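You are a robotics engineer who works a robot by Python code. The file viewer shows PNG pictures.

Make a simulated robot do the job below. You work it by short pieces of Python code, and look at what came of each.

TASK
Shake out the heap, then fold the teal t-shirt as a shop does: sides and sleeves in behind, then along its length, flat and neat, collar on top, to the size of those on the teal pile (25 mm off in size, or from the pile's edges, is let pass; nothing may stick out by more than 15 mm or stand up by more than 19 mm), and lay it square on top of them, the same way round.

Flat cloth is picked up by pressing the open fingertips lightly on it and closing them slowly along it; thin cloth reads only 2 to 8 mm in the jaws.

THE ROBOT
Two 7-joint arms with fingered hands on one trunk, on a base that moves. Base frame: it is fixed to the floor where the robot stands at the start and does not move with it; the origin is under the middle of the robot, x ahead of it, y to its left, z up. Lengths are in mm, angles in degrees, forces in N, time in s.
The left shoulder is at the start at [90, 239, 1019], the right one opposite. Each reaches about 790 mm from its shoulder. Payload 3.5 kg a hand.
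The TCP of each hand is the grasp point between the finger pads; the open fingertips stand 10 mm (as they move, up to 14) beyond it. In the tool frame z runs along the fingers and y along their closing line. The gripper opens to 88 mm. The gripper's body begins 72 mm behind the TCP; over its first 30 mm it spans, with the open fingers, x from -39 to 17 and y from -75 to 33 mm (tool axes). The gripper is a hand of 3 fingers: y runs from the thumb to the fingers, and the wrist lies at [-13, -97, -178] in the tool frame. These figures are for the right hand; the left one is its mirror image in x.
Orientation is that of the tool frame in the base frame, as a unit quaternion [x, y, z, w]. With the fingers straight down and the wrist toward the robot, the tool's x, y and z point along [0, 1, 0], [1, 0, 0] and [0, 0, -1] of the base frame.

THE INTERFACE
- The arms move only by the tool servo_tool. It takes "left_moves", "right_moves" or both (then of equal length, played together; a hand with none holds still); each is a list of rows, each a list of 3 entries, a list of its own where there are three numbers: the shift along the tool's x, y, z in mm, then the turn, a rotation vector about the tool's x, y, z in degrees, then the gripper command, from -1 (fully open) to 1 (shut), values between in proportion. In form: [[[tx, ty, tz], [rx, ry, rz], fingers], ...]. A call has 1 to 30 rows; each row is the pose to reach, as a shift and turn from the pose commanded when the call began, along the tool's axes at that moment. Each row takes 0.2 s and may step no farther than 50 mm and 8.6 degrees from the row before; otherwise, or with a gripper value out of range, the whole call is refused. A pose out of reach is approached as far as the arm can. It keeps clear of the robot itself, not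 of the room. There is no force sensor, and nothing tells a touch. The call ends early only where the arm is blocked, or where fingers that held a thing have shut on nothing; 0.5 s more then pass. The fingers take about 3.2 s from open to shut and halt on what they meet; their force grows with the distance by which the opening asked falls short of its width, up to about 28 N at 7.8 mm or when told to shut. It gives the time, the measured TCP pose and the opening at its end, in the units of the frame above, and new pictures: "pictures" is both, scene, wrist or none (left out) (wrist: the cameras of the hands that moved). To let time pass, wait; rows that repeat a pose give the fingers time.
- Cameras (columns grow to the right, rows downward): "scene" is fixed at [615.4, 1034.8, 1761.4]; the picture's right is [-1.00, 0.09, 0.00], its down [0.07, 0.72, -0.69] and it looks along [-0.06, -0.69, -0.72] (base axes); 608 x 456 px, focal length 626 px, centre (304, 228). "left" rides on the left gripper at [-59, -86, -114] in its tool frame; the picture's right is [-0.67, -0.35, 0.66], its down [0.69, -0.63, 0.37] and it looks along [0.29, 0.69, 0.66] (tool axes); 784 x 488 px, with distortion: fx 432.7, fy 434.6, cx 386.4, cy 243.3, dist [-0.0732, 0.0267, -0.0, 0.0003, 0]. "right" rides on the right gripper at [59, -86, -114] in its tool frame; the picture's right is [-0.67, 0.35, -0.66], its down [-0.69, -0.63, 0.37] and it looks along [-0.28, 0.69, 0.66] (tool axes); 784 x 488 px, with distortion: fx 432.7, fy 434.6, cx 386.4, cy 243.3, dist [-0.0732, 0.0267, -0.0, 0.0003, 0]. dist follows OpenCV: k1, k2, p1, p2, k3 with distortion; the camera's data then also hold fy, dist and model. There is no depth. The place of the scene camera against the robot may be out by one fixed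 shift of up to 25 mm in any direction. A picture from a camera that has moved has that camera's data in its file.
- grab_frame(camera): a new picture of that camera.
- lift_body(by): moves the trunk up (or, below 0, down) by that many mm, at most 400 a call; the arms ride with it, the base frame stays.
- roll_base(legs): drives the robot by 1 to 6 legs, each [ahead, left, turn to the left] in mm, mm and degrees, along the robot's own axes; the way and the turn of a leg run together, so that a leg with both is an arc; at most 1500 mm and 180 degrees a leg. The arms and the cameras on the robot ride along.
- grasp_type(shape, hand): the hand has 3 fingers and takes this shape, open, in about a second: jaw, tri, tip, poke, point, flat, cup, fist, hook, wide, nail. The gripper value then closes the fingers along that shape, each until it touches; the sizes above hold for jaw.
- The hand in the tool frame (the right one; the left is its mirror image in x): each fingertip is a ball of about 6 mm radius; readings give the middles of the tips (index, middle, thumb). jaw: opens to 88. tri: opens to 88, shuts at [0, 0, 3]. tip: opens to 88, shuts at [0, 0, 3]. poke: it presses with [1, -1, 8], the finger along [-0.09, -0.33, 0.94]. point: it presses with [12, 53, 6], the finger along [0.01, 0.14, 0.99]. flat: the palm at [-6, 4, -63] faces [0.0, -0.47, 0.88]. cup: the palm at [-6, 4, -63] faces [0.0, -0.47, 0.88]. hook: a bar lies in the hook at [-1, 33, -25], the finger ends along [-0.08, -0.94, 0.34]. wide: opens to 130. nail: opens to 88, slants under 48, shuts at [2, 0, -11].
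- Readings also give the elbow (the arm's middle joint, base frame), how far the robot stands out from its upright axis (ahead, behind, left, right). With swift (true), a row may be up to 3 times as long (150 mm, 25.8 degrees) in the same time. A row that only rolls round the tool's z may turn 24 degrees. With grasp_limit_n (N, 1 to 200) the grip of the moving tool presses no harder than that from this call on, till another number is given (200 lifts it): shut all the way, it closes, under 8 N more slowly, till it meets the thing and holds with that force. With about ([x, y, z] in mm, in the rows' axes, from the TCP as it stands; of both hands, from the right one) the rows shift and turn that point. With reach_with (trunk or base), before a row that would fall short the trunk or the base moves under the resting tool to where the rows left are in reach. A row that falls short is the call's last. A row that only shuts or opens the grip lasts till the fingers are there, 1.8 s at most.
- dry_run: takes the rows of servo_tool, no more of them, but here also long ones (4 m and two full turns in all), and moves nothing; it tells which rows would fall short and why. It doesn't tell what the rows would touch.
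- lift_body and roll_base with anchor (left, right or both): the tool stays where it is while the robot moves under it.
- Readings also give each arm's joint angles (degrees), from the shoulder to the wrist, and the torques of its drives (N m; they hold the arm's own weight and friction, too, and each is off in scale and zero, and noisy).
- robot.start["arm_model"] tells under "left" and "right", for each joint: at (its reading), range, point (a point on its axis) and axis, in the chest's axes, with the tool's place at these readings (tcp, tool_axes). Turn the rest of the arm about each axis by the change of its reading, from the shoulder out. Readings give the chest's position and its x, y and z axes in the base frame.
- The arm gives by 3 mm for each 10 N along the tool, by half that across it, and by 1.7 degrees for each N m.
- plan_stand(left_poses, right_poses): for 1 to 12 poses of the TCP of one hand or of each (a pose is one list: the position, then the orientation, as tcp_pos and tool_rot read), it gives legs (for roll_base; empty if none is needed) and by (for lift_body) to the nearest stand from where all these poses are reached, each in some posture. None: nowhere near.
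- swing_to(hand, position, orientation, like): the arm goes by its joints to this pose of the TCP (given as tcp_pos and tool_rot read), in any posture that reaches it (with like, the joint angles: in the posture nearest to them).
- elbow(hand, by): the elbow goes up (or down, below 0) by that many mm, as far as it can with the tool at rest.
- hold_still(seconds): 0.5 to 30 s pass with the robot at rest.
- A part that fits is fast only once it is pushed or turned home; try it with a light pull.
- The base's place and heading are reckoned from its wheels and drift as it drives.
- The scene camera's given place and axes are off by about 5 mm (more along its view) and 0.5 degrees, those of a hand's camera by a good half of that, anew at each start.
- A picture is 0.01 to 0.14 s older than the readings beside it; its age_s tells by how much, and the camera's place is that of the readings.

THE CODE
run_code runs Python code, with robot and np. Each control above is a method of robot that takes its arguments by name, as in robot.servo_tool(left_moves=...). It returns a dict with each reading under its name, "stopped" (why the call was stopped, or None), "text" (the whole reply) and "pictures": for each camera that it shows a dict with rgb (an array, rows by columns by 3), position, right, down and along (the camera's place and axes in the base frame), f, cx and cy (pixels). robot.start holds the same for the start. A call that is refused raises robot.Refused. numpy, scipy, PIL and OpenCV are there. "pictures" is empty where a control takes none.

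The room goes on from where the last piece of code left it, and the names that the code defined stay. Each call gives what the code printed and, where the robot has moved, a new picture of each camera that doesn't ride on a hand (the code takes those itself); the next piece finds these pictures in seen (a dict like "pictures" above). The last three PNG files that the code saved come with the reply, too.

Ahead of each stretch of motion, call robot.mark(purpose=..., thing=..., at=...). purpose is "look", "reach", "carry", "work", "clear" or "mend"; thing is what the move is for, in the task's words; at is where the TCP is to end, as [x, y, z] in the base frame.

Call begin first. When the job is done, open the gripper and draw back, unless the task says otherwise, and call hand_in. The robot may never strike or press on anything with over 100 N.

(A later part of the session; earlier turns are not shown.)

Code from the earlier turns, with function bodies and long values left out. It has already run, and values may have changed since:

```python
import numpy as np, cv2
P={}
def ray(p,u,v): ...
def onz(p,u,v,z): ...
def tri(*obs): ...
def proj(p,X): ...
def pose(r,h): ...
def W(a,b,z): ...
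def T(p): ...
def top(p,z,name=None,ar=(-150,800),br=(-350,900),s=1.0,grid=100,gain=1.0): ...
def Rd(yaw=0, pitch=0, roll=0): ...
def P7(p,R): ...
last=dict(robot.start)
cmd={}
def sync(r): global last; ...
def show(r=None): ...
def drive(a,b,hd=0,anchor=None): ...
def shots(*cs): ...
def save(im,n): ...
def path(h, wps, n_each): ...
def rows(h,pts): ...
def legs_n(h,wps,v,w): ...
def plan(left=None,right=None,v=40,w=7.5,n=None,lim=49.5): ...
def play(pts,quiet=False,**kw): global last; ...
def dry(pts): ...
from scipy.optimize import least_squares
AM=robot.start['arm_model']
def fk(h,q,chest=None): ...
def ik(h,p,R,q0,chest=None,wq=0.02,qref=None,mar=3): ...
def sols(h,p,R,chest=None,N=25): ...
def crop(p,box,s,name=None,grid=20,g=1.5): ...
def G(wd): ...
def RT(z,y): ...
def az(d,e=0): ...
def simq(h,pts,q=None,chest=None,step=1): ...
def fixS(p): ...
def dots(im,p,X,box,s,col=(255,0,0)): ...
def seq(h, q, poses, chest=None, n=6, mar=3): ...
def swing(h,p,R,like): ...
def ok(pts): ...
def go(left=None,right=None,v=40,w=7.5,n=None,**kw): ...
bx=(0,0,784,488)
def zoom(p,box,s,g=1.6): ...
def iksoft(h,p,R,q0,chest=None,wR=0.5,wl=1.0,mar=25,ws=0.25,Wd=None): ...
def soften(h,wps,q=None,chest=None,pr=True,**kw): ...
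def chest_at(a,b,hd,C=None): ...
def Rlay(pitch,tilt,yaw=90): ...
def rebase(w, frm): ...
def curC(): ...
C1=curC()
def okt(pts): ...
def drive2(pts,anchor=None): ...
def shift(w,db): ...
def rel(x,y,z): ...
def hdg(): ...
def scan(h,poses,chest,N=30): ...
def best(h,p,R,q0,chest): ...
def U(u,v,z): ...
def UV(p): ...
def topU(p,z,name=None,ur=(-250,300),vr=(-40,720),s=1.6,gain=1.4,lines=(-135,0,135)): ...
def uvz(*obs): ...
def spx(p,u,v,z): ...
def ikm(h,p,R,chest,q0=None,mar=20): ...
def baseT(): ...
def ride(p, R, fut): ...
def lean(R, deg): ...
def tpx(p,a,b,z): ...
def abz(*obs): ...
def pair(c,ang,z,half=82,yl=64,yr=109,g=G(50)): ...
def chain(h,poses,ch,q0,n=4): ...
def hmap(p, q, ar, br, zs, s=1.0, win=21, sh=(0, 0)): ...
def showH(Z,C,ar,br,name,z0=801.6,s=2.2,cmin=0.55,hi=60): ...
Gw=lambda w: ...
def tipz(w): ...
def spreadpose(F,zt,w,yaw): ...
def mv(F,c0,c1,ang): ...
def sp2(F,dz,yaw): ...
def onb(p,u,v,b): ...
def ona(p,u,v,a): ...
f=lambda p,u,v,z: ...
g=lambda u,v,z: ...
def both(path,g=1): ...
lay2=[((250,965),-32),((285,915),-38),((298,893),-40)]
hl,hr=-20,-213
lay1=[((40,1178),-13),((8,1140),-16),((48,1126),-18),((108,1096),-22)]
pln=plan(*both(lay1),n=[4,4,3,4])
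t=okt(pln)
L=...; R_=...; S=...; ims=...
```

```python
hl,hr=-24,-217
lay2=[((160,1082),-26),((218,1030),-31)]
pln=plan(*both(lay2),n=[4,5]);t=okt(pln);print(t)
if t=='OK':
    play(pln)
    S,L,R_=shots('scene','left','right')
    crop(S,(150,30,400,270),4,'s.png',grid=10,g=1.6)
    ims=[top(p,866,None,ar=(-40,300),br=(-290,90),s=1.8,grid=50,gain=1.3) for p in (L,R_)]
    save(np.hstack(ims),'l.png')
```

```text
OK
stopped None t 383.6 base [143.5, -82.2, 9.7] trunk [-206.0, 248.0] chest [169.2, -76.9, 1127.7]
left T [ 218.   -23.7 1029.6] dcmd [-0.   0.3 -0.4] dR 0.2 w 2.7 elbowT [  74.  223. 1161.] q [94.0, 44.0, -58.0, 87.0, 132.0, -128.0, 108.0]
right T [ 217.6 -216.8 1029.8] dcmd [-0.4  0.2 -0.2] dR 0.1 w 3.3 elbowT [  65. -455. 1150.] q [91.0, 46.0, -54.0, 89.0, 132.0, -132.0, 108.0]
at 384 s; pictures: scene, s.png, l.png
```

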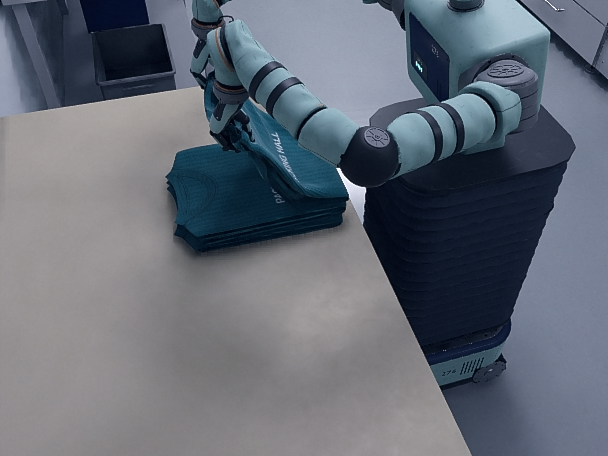

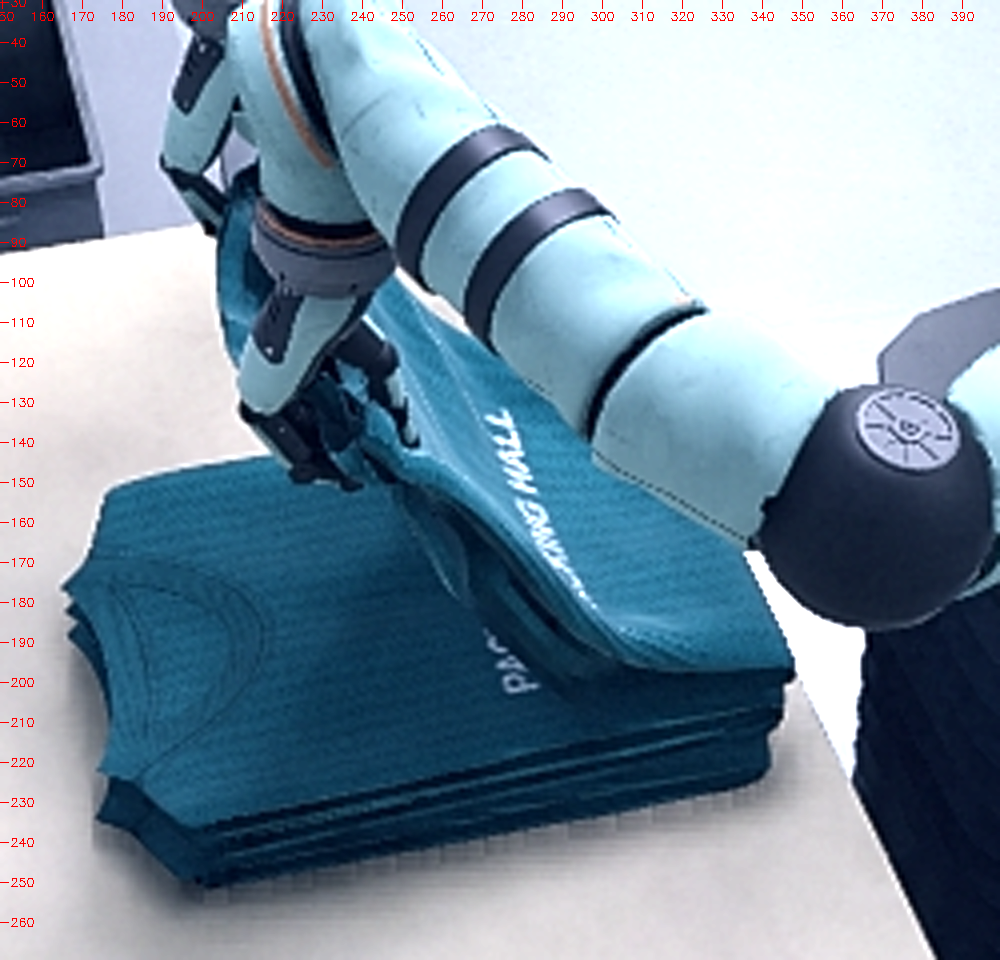

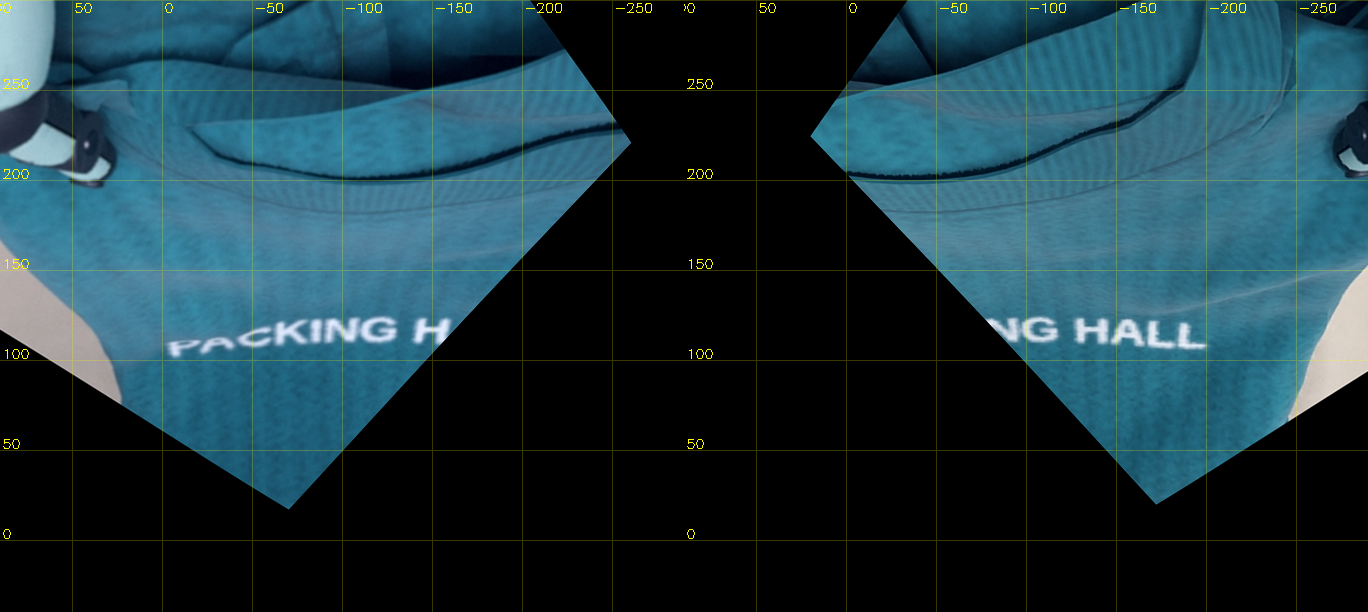

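```python
print(g(348,198,866),g(343,207,853))
hl,hr=-23,-216
lay3=[((262,968),-36),((290,920),-40),((301,890),-42)]
pln=plan(*both(lay3),n=[4,3,3]);t=okt(pln);print(t)
if t=='OK':
    play(pln)
    S,L,R_=shots('scene','left','right')
    crop(S,(130,60,380,270),4,'s.png',grid=10,g=1.6)
    crop(R_,bx,1.5,'r.png',grid=50,g=1.4)
    crop(L,bx,1.5,'l.png',grid=50,g=1.4)
```

```text
[30.0, 29.0] [43.0, 40.0]
OK
stopped None t 387.1 base [143.5, -82.2, 9.7] trunk [-206.0, 248.0] chest [169.8, -76.8, 1128.3]
left T [300.1 -23.  889.8] dcmd [-0.9 -0.2 -0.2] dR 0.1 w 2.7 elbowT [  85.  119. 1089.] q [87.0, 20.0, -53.0, 38.0, 111.0, -119.0, 73.0]
right T [ 302.  -215.2  890.4] dcmd [0.9 0.9 0.4] dR 0.3 w 3.3 elbowT [  82. -346. 1083.] q [85.0, 22.0, -49.0, 39.0, 108.0, -122.0, 72.0]
at 388 s; pictures: scene, s.png, r.png, l.png
```

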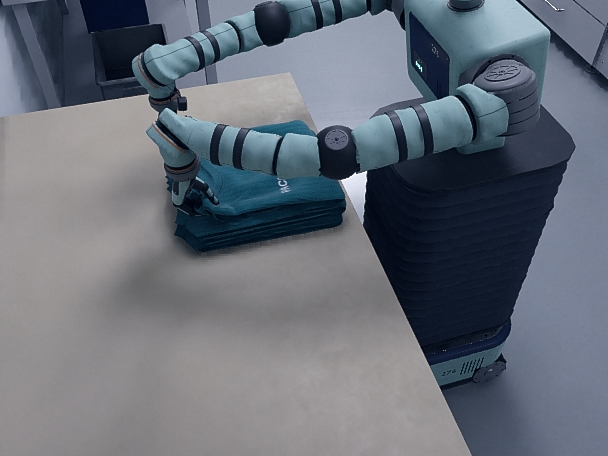

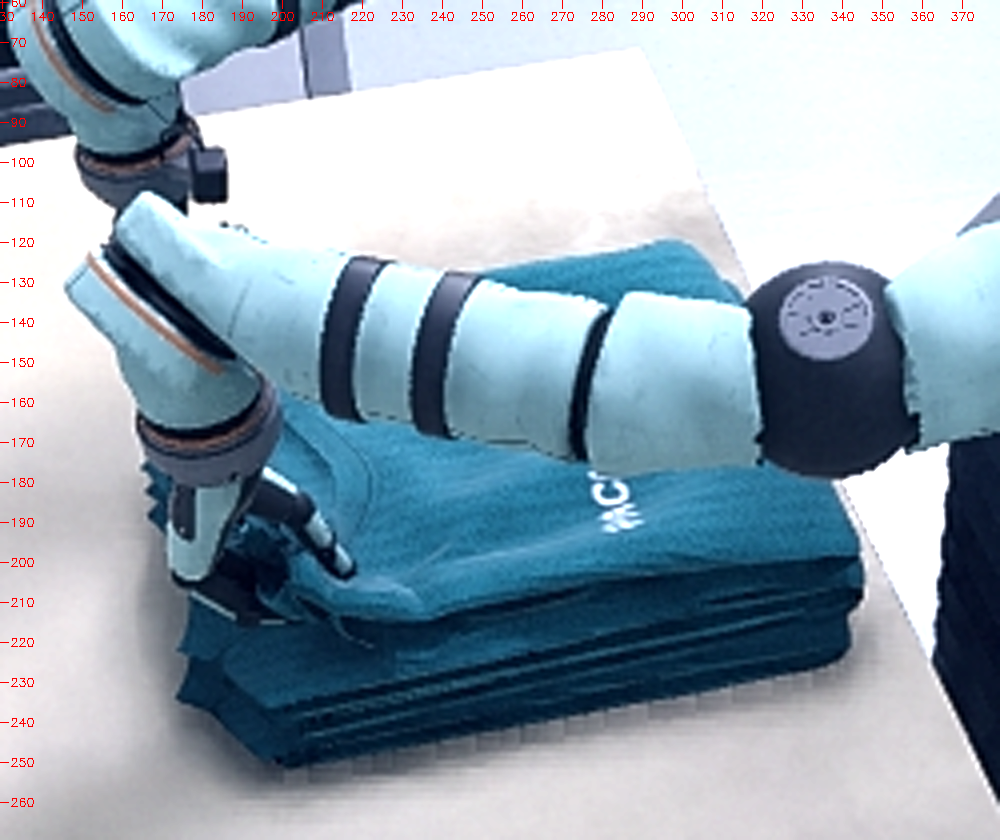

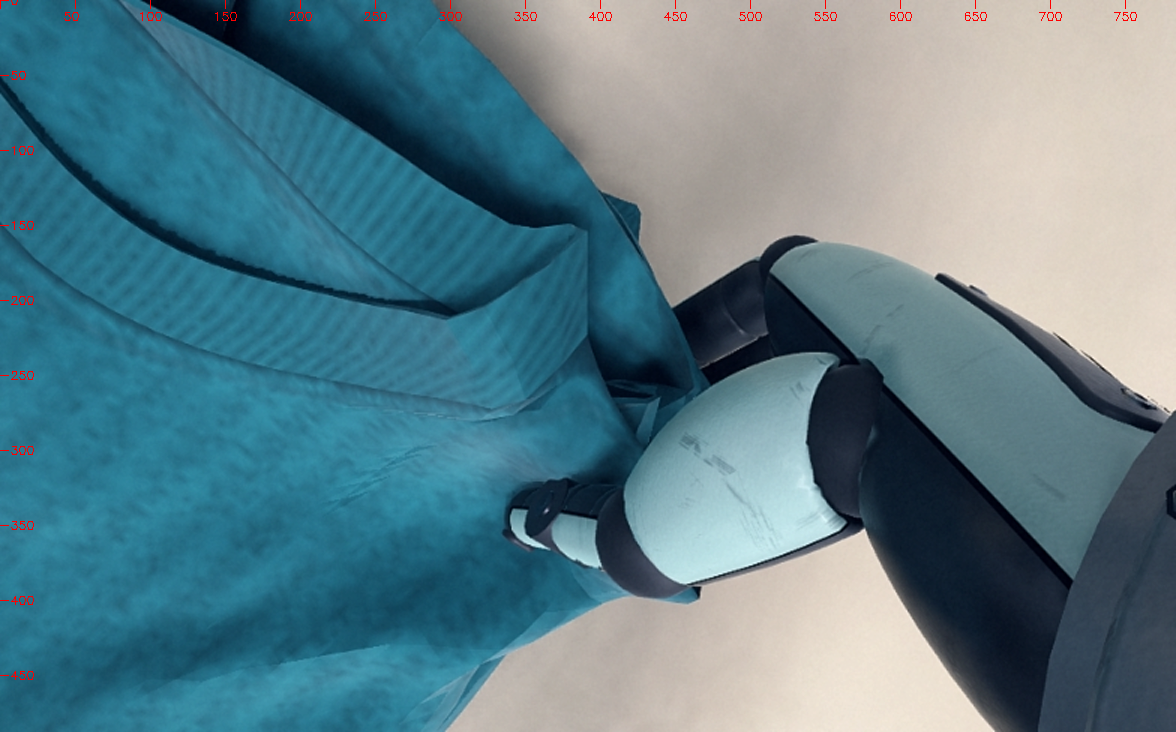

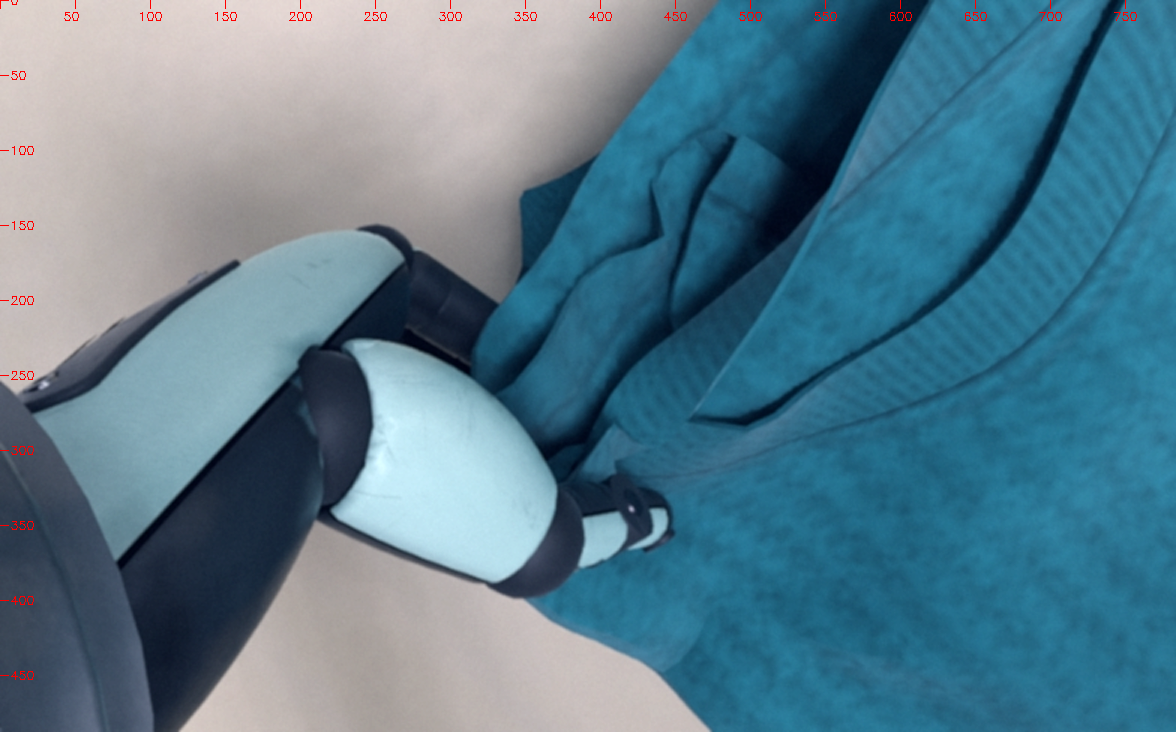

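```python
print('packet near-left',g(344,199,868),g(344,199,876),'left edge',g(300,202,878),g(260,210,878),g(222,214,880))
print('pile near-left',g(345,208,850))
for z in (872,880,888): print(z,'packet near-right',g(302,121,z),'right edge',g(255,127,z))
Sp=fixS(P['scene']) if 'position' not in P else P
print('pile right edge',[T(onz(Sp,u,v,853))[:2].round().tolist() for u,v in((312,131),(255,137),(200,147))])
print('hand cams: L',f(L,530,602,885),f(L,662,668,878),f(L,708,730,870),' R',f(R_,620,598,890),f(R_,500,660,885),f(R_,447,730,880))
print(okt(plan(*both([((345,905),-36),((372,915),-22)],G(30)))))
```

```text
packet near-left [39.0, 32.0] [42.0, 40.0] left edge [132.0, 27.0] [215.0, 28.0] [291.0, 20.0]
pile near-left [39.0, 41.0]
872 packet near-right [54.0, -243.0] right edge [165.0, -250.0]
880 packet near-right [57.0, -233.0] right edge [167.0, -239.0]
888 packet near-right [59.0, -222.0] right edge [169.0, -229.0]
pile right edge [[34.0, -224.0], [168.0, -238.0], [298.0, -235.0]]
hand cams: L [291.0, 17.0] [254.0, 7.0] [230.0, 14.0]  R [292.0, -250.0] [260.0, -240.0] [235.0, -246.0]
left hand would fall short: row 2 (row 2: the arm is stretched | right hand would fall short: row 2 (row 2: the arm is stretched
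at 388 s; pictures: scene
```

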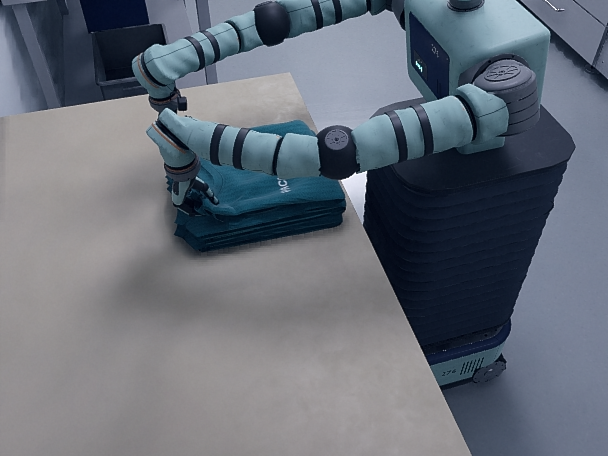

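```python
for path_ in ([((325,890),-40),((346,895),-36),((358,910),-24),((350,950),-8)],[((325,890),-40),((343,893),-36),((352,905),-26),((346,945),-10)]):
    print(okt(plan(*both(path_,Gw(30)),n=[2,2,2,3])))
```

```text
left hand would fall short: row 2, 3, 4 (row 2: the arm is stretched | right hand would fall short: row 3, 4 (row 3: the arm is stretched
left hand would fall short: row 2, 3, 4 (row 2: the arm is stretched | right hand would fall short: row 3, 4 (row 3: the arm is stretched
at 388 s; pictures: scene
```

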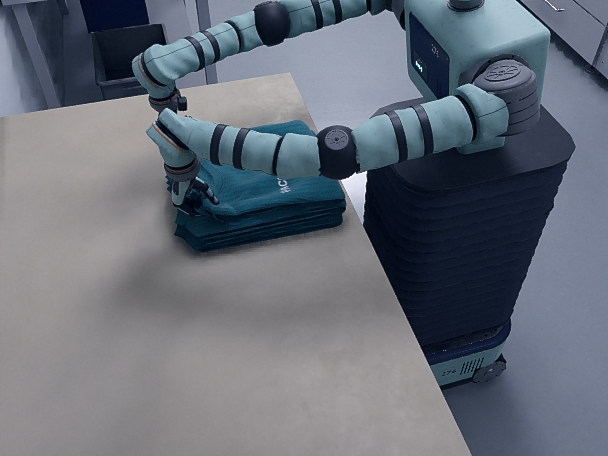

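```python
robot.mark(purpose='clear',thing='teal t-shirt',at=W(365,hr,950).tolist())
c0_={h:cmd[h] for h in cmd}
r=robot.lift_body(by=-125,anchor='both');sync(r);show(r)
path_=[((328,888),-41),((352,890),-37),((372,905),-26),((365,950),-8)]
t=okt(plan(*both(path_,Gw(30)),n=[2,2,2,3]));print(t)
```

```text
stopped None t 390.8 base [143.4, -82.2, 9.7] trunk [-81.0, 373.0] chest [226.5, -66.9, 989.4]
left T [298.7 -22.4 890.9] dcmd [0. 0. 0.] dR 0.0 w 2.7 elbowT [ 142.  184. 1015.] q [108.0, 40.0, -57.0, 67.0, 144.0, -140.0, 106.0]
right T [ 299.8 -216.2  891.6] dcmd [0. 0. 0.] dR 0.0 w 3.3 elbowT [ 136. -413. 1009.] q [106.0, 42.0, -54.0, 68.0, 144.0, -144.0, 106.0]
OK
at 391 s; pictures: scene
```

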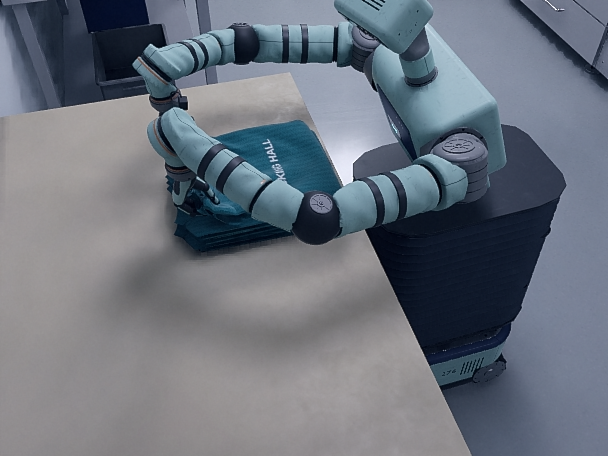

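```python
go(*both([((303,887),-42)],Gw(28)),n=[5],quiet=True)
path_=[((330,887),-41),((355,889),-37),((378,905),-26),((385,960),-10)]
go(*both(path_,Gw(30)),n=[2,2,2,3])
S,L,R_=shots('scene','left','right')
crop(S,(130,80,380,270),4,'s.png',grid=10,g=1.6)
crop(R_,bx,1.5,'r.png',grid=50,g=1.4)
crop(L,bx,1.5,'l.png',grid=50,g=1.4);
```

```text
stopped None t 396.1 base [143.5, -82.2, 9.7] trunk [-81.0, 373.0] chest [227.7, -66.8, 986.5]
left T [386.7 -23.4 958.5] dcmd [ 1.7 -0.1 -1.5] dR 0.4 w 29.7 elbowT [ 142.  179. 1028.] q [110.0, 39.0, -47.0, 69.0, 106.0, -124.0, 90.0]
right T [ 386.8 -215.8  958.6] dcmd [ 1.8  0.5 -1.4] dR 0.2 w 29.1 elbowT [ 139. -406. 1016.] q [107.0, 40.0, -42.0, 71.0, 105.0, -127.0, 89.0]
at 396 s; pictures: scene, s.png, r.png, l.png
```

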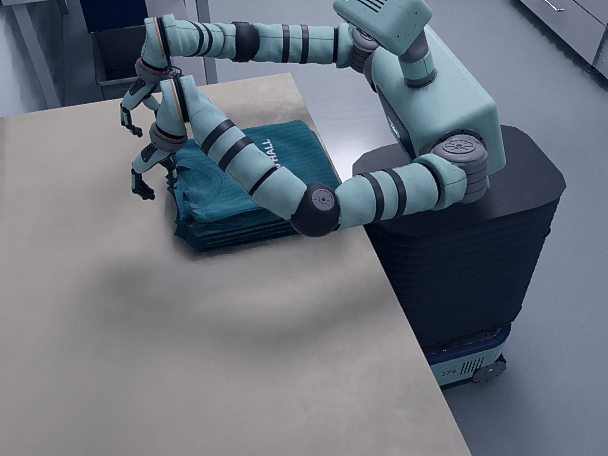

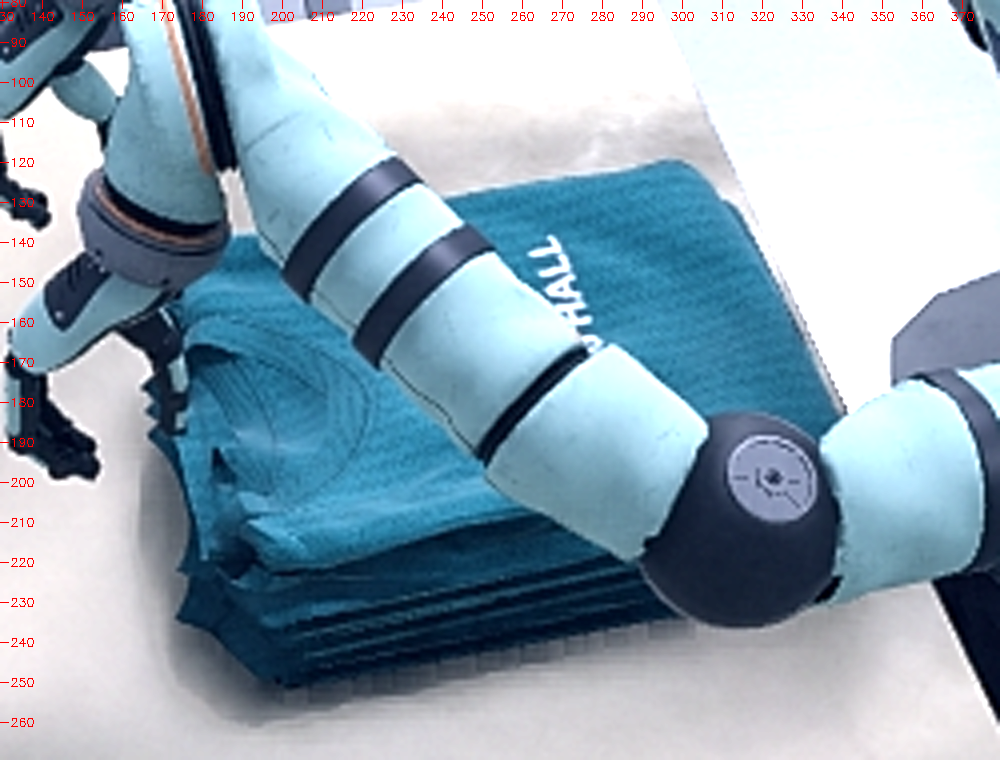

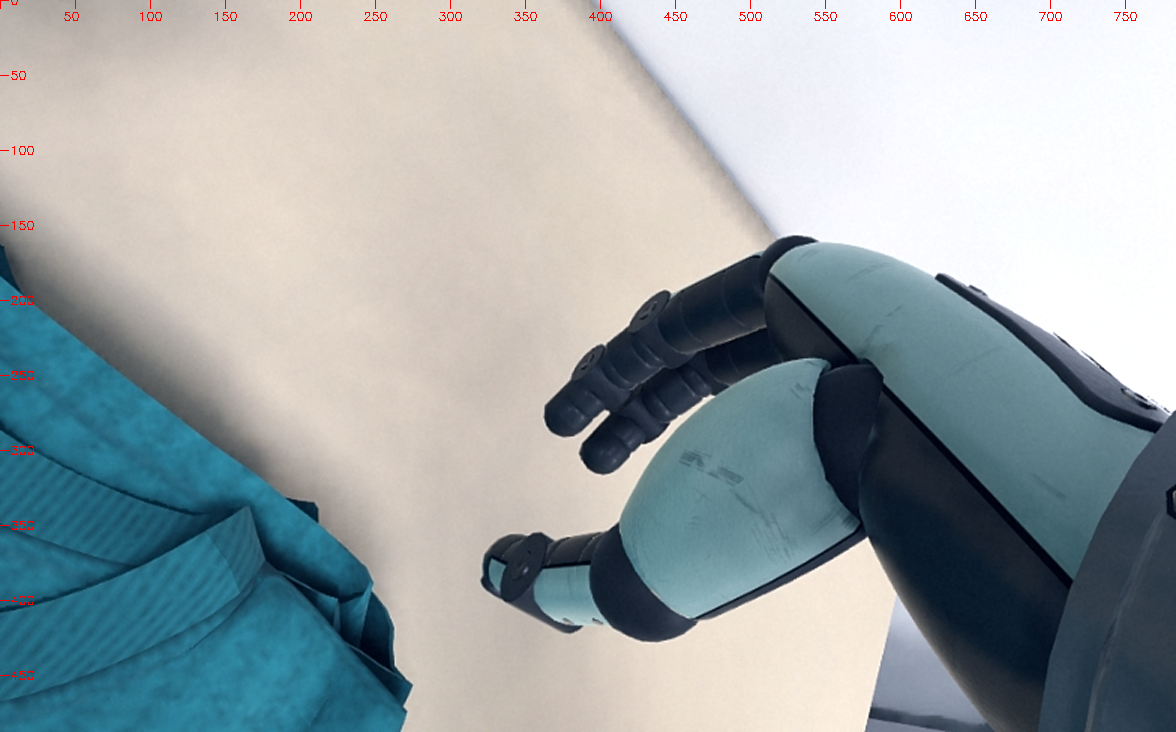

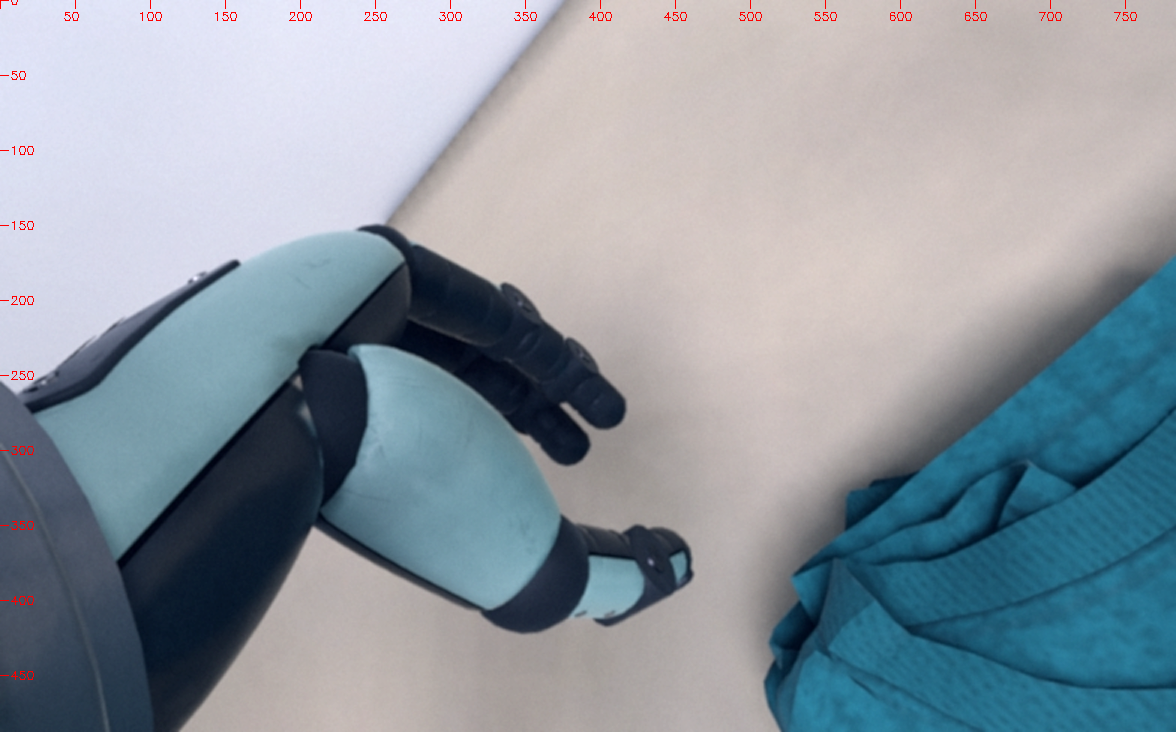

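```python
def camat(h,p0,pT,R):
    pc,Rc=pose(last,h);M=R*Rc.inv()
    q=dict(p0);q['position']=W(*pT)+M.apply(p0['position']-pc)
    for k in('right','down','along'): q[k]=M.apply(p0[k])
    return q
A_,B_=np.meshgrid(np.arange(10,391,20),np.arange(-260,31,20));PT=np.array([W(a,b,875) for a,b in zip(A_.ravel(),B_.ravel())])
def vis(h,q):
    uv=proj(q,PT);d=PT-q['position'];okk=(d@q['along']>0.6*np.linalg.norm(d,axis=1))&(uv[:,0]>5)&(uv[:,0]<779)&(uv[:,1]>5)&(uv[:,1]<483)
    x=uv[:,0] if h=='right' else 775-uv[:,0];y=uv[:,1]
    hand=(x>310)&(y>150)&~((x<420)&(y>150)&(y<220))&~((x>560)&(y<150+(x-540)*0.55))
    return okk&~hand
res=[]
for a in (60,120,180,240):
  for db in (110,160,210):
    for z in (1020,1080):
      for yw in (0,15,30,45):
        for pt in (-25,-12,0):
            v=vis('right',camat('right',R_,(a,-115-db,z),Rd(yw,pt)))&vis('left',camat('left',L,(a,-115+db,z),Rd(-yw,pt)))
            res.append((round(v.mean(),2),a,db,z,yw,pt))
res.sort(reverse=True);print(res[:15])
```

```text
[(np.float64(0.76), 60, 210, 1080, 30, 0), (np.float64(0.72), 60, 160, 1080, 15, 0), (np.float64(0.7), 60, 160, 1080, 30, 0), (np.float64(0.69), 60, 110, 1080, 15, -12), (np.float64(0.66), 120, 210, 1080, 45, 0), (np.float64(0.65), 60, 110, 1080, 15, 0), (np.float64(0.65), 60, 110, 1080, 0, 0), (np.float64(0.63), 120, 210, 1080, 30, 0), (np.float64(0.63), 120, 110, 1080, 15, -12), (np.float64(0.63), 60, 160, 1080, 30, -12), (np.float64(0.62), 60, 210, 1080, 45, 0), (np.float64(0.61), 120, 160, 1080, 30, 0), (np.float64(0.61), 120, 160, 1080, 30, -12), (np.float64(0.6), 180, 210, 1080, 45, 0), (np.float64(0.59), 120, 160, 1080, 45, 0)]
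at 396 s; pictures: none, as the robot has not moved
```

```python
ims=[top(p,872,None,ar=(270,420),br=(-280,50),s=3,grid=50,gain=1.6) for p in (L,R_)]
save(np.vstack(ims),'l.png')
top(S,876,'s.png',ar=(0,420),br=(-290,90),s=2.5,grid=50,gain=1.5);
print('R neck tip',abz((R_,250/1.5,506/1.5),(S,175,166)),'L neck tip',abz((L,838/1.5,558/1.5),(S,184,206)))
```

```text
R neck tip ([360.0, -175.0, 860.0], [1.5, 1.5]) L neck tip ([359.0, -37.0, 866.0], [0.7, 0.7])
at 396 s; pictures: l.png, s.png
```

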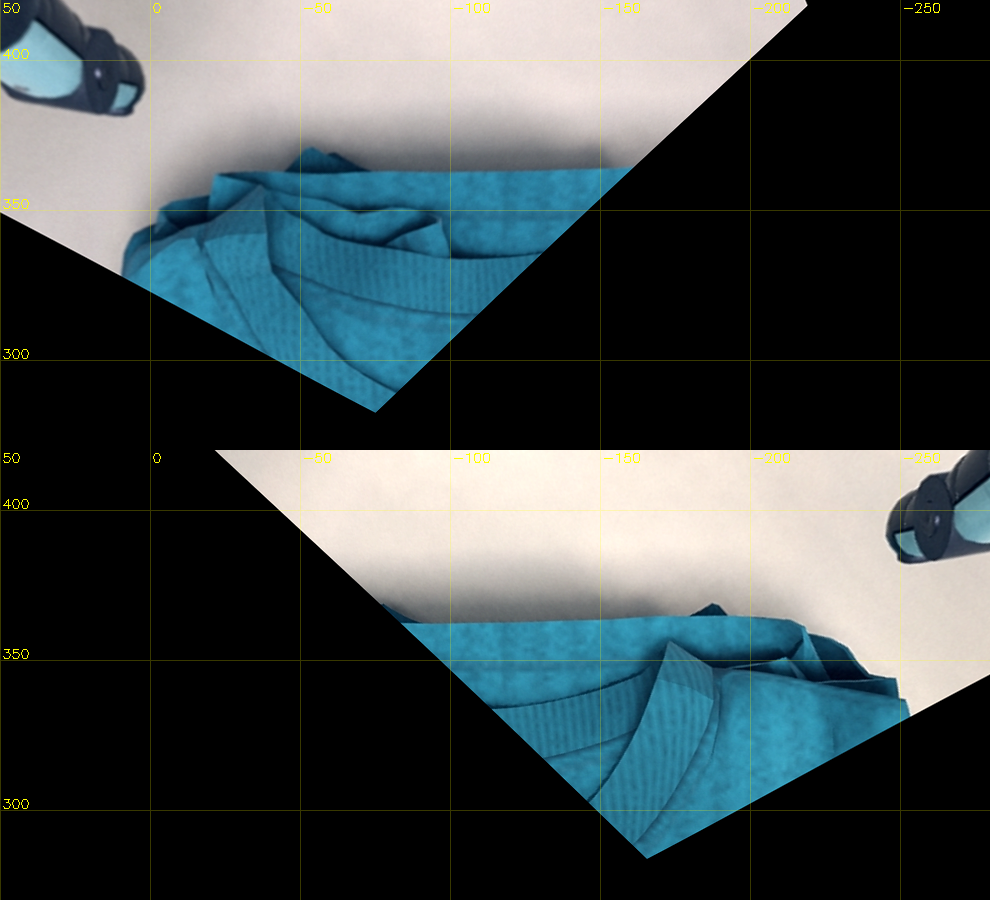

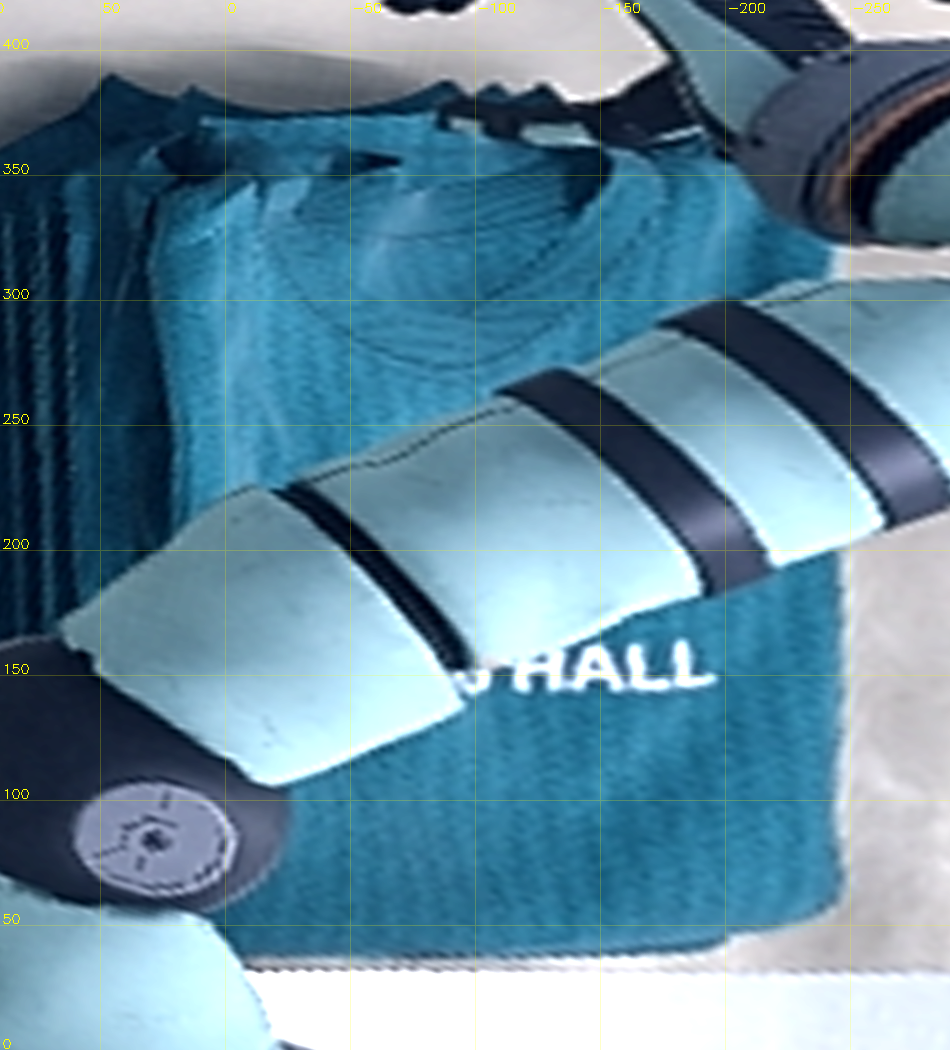

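```python
for yw,pt in((85,50),(75,50),(85,40),(65,50)):
    wl=[((340,40,950),Rd(-45,15),Gw(40)),((290,62,892),Rd(-yw,pt),Gw(40)),((290,10,888),Rd(-yw,pt),Gw(40)),((290,0,872),Rd(-yw,pt),1),((332,2,900),Rd(-yw,pt),1)]
    wr=[((340,-280,950),Rd(45,15),Gw(40)),((290,-302,892),Rd(yw,pt),Gw(40)),((290,-250,888),Rd(yw,pt),Gw(40)),((290,-240,872),Rd(yw,pt),1),((332,-242,900),Rd(yw,pt),1)]
    print(yw,pt,okt(plan(wl,wr)))
    ch=(np.array(last['chest position']),np.array(last['chest axes']).T)
    o=chain('left',[(x[0],x[1]) for x in wl],ch,last['left_joint angles'])
    for x in o[1:]: print('   ',x)
    print([T(p).round().tolist() for p in fk('left',o[3][0],ch)[2][3:]])
```

```text
85 50 OK
    ([56, 32, 14, 87, 142, -106, -20], 0, 22, 'elb', [40, 251, 783])
    ([56, 29, 8, 91, 135, -97, -22], 0, 24, 'elb', [43, 233, 775])
    ([55, 27, 7, 91, 133, -96, -24], 0, 30, 'elb', [38, 227, 768])
    ([64, 27, 8, 79, 134, -100, -24], 0, 30, 'elb', [75, 213, 802])
[[39.0, 225.0, 768.0], [129.0, 222.0, 800.0], [285.0, 195.0, 913.0], [289.0, 140.0, 910.0]]
75 50 OK
    ([51, 30, 17, 97, 130, -96, -18], 0, 34, 'elb', [19, 250, 762])
    ([51, 28, 9, 100, 123, -86, -20], 0, 36, 'elb', [21, 239, 759])
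    ([50, 27, 8, 100, 121, -85, -22], 0, 42, 'elb', [16, 232, 751])
    ([59, 29, 6, 90, 123, -85, -24], 0, 41, 'elb', [53, 230, 785])
[[17.0, 233.0, 752.0], [105.0, 227.0, 791.0], [252.0, 196.0, 914.0], [266.0, 143.0, 911.0]]
85 40 OK
    ([58, 37, 9, 89, 139, -107, -15], 0, 25, 'elb', [49, 267, 804])
    ([59, 38, -1, 92, 134, -93, -20], 0, 26, 'elb', [53, 267, 808])
    ([58, 37, -2, 92, 132, -92, -21], 0, 31, 'elb', [50, 261, 800])
    ([68, 35, -2, 80, 133, -97, -22], 0, 31, 'elb', [84, 242, 832])
[[49.0, 263.0, 801.0], [138.0, 249.0, 835.0], [286.0, 190.0, 945.0], [291.0, 137.0, 933.0]]
65 50 OK
    ([46, 30, 16, 106, 118, -84, -16], 0, 36, 'elb', [-4, 257, 749])
    ([47, 27, 9, 109, 109, -77, -15], 0, 35, 'elb', [2, 239, 744])
    ([45, 26, 8, 109, 107, -76, -17], 0, 35, 'elb', [-5, 232, 736])
    ([54, 28, 7, 99, 109, -75, -18], 0, 37, 'elb', [35, 232, 767])
[[-6.0, 235.0, 737.0], [79.0, 226.0, 780.0], [217.0, 188.0, 911.0], [240.0, 138.0, 908.0]]
at 396 s; pictures: scene
```

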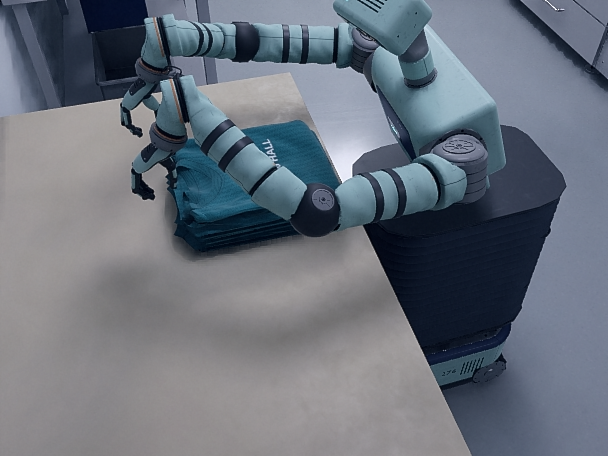

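```python
def ike(h,p,R,chest,q0,ez=1020,mar=20):
    rg=np.array(AM[h]['range']);Rm=R.as_matrix();q0=np.array(q0,float)
    def f(q):
        a,B,pts=fk(h,q,chest);lim=np.maximum(0,q-(rg[:,1]-mar))+np.maximum(0,(rg[:,0]+mar)-q)
        return np.r_[a-W(*p),200*cv2.Rodrigues(Rm.T@B)[0].ravel(),0.1*lim,0.003*(q-q0),0.03*max(0,ez-pts[3][2])]
    s=least_squares(f,np.clip(q0,rg[:,0]+1,rg[:,1]-1),bounds=(rg[:,0],rg[:,1]),max_nfev=80)
    q=s.x;m=min((q-rg[:,0]).min(),(rg[:,1]-q).min());pts=fk(h,q,chest)[2]
    return q.round().astype(int).tolist(),round(np.linalg.norm(s.fun[:6])),round(m),[T(p).round().astype(int).tolist() for p in pts[3:6]]
a0,b0,h0=baseT()
for Cn,C in(('C2',curC()),('C1',C1)):
    ch=chest_at(a0,b0,h0,C)
    for yw,pt in((85,50),(75,50),(75,40),(60,50)):
        for a in (290,332):
            print(Cn,yw,pt,a,ike('left',(a,0,875),Rd(-yw,pt),ch,[100,50,-50,80,100,-60,0]))
pl_=plan([((340,40,950),Rd(-45,15),Gw(40))])
print(robot.dry_run(left_moves=rows('left',pl_['left']))['text'])
```

```text
C2 85 50 290 ([62, 60, -32, 91, 164, -60, -59], 0, 0, [[37, 339, 878], [128, 309, 883], [285, 199, 915]])
C2 85 50 332 ([68, 54, -32, 78, 164, -68, -57], 0, 0, [[65, 309, 876], [159, 289, 881], [327, 199, 915]])
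C2 75 50 290 ([61, 68, -38, 101, 164, -40, -67], 0, 0, [[19, 364, 901], [106, 324, 901], [251, 195, 915]])
C2 75 50 332 ([67, 62, -39, 89, 164, -47, -65], 0, 0, [[45, 340, 896], [136, 308, 896], [293, 195, 915]])
C2 75 40 290 ([74, 74, -50, 102, 159, -38, -59], 0, 5, [[30, 366, 951], [116, 322, 948], [253, 185, 949]])
C2 75 40 332 ([78, 68, -52, 91, 161, -45, -59], 0, 3, [[56, 344, 944], [145, 308, 943], [295, 185, 949]])
C2 60 50 290 ([60, 74, -41, 114, 152, -11, -68], 0, 12, [[-1, 382, 920], [79, 329, 915], [202, 178, 915]])
C2 60 50 332 ([65, 70, -44, 104, 155, -17, -69], 0, 9, [[24, 364, 915], [108, 318, 911], [244, 178, 915]])
C1 85 50 290 ([52, 28, -19, 50, 152, -90, -66], 0, 12, [[2, 227, 953], [94, 230, 925], [285, 199, 915]])
C1 85 50 332 ([70, 20, -4, 12, 144, -107, -72], 2, 10, [[59, 166, 1022], [138, 184, 971], [324, 198, 916]])
C1 75 50 290 ([46, 37, -31, 65, 155, -65, -74], 0, 9, [[-24, 271, 951], [68, 261, 927], [251, 195, 915]])
C1 75 50 332 ([54, 28, -21, 46, 150, -78, -72], 0, 14, [[11, 221, 961], [102, 225, 931], [293, 195, 915]])
C1 75 40 290 ([52, 44, -41, 70, 151, -57, -69], 0, 13, [[-12, 291, 984], [80, 272, 963], [254, 185, 949]])
C1 75 40 332 ([57, 35, -35, 53, 149, -68, -68], 0, 15, [[17, 245, 986], [110, 242, 962], [296, 185, 949]])
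C1 60 50 290 ([65, 58, -82, 83, 33, 35, 23], 0, 61, [[-2, 325, 1055], [75, 293, 1007], [202, 178, 915]])
C1 60 50 332 ([47, 38, -35, 69, 153, -41, -82], 0, 11, [[-24, 274, 953], [67, 258, 929], [244, 178, 915]])
every row is in reach
left fingertips at the last pose, as now bent (base frame): [[762.0, 157.0, 951.0], [770.0, 169.0, 951.0], [731.0, 185.0, 941.0]]
at 396 s; pictures: scene
```

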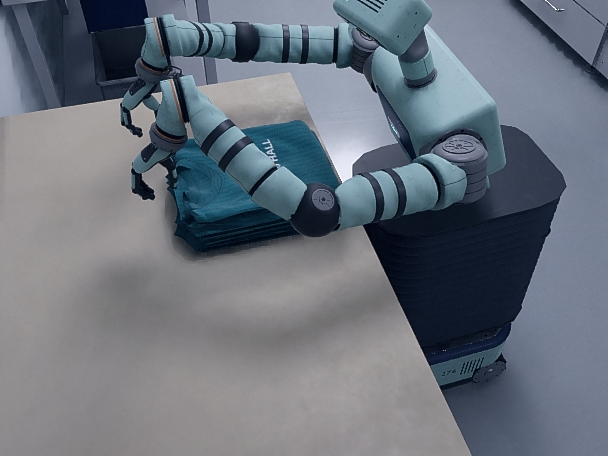

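```python
robot.mark(purpose='mend',thing='teal t-shirt',at=W(290,-245,880).tolist())
go([((325,35,950),Rd(-35,8),Gw(40))],[((325,-272,950),Rd(35,8),Gw(40))])
r=robot.lift_body(by=125,anchor='both');sync(r);show(r)
wl=[((292,62,915),Rd(-66,34),Gw(40)),((288,58,890),Rd(-77,45),Gw(40))];wr=[((292,-300,915),Rd(66,34),Gw(40)),((288,-296,890),Rd(77,45),Gw(40))]
pln=plan(wl,wr);t=okt(pln);print(t)
if t=='OK':
    play(pln)
    S,L,R_=shots('scene','left','right')
    crop(S,(130,80,380,270),4,'s.png',grid=10,g=1.6)
    crop(R_,bx,1.5,'r.png',grid=50,g=1.5)
    crop(L,bx,1.5,'l.png',grid=50,g=1.5);
```

```text
stopped None t 397.9 base [143.5, -82.2, 9.7] trunk [-81.0, 373.0] chest [227.6, -66.8, 986.2]
left T [326.6  34.5 948.2] dcmd [ 1.7 -0.2 -1.8] dR 0.5 w 39.0 elbowT [ 92. 300. 942.] q [83.0, 56.0, -23.0, 104.0, 101.0, -103.0, 52.0]
right T [ 325.8 -272.4  948. ] dcmd [ 0.8 -0.2 -2. ] dR 0.2 w 39.0 elbowT [  82. -518.  932.] q [80.0, 55.0, -18.0, 104.0, 103.0, -106.0, 50.0]
stopped None t 400.2 base [143.5, -82.2, 9.7] trunk [-206.0, 248.0] chest [168.5, -77.0, 1128.4]
left T [325.7  35.  947.3] dcmd [0. 0. 0.] dR 0.0 w 39.0 elbowT [  19.  274. 1006.] q [59.0, 42.0, -27.0, 92.0, 80.0, -83.0, 31.0]
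right T [ 325.5 -272.3  947. ] dcmd [0. 0. 0.] dR 0.0 w 39.0 elbowT [   8. -488.  993.] q [56.0, 40.0, -21.0, 91.0, 81.0, -87.0, 27.0]
OK
stopped None t 402.5 base [143.5, -82.2, 9.7] trunk [-206.0, 248.0] chest [169.4, -76.8, 1127.7]
left T [289.   57.2 890.8] dcmd [ 1.1 -0.6  0.8] dR 0.4 w 39.0 elbowT [-33. 260. 925.] q [42.0, 32.0, -5.0, 68.0, 136.0, -87.0, -52.0]
right T [ 288.7 -295.3  891.2] dcmd [0.5 0.8 1.2] dR 0.6 w 39.0 elbowT [ -33. -470.  927.] q [43.0, 31.0, 0.0, 64.0, 137.0, -95.0, -50.0]
at 402 s; pictures: scene, s.png, r.png, l.png
```

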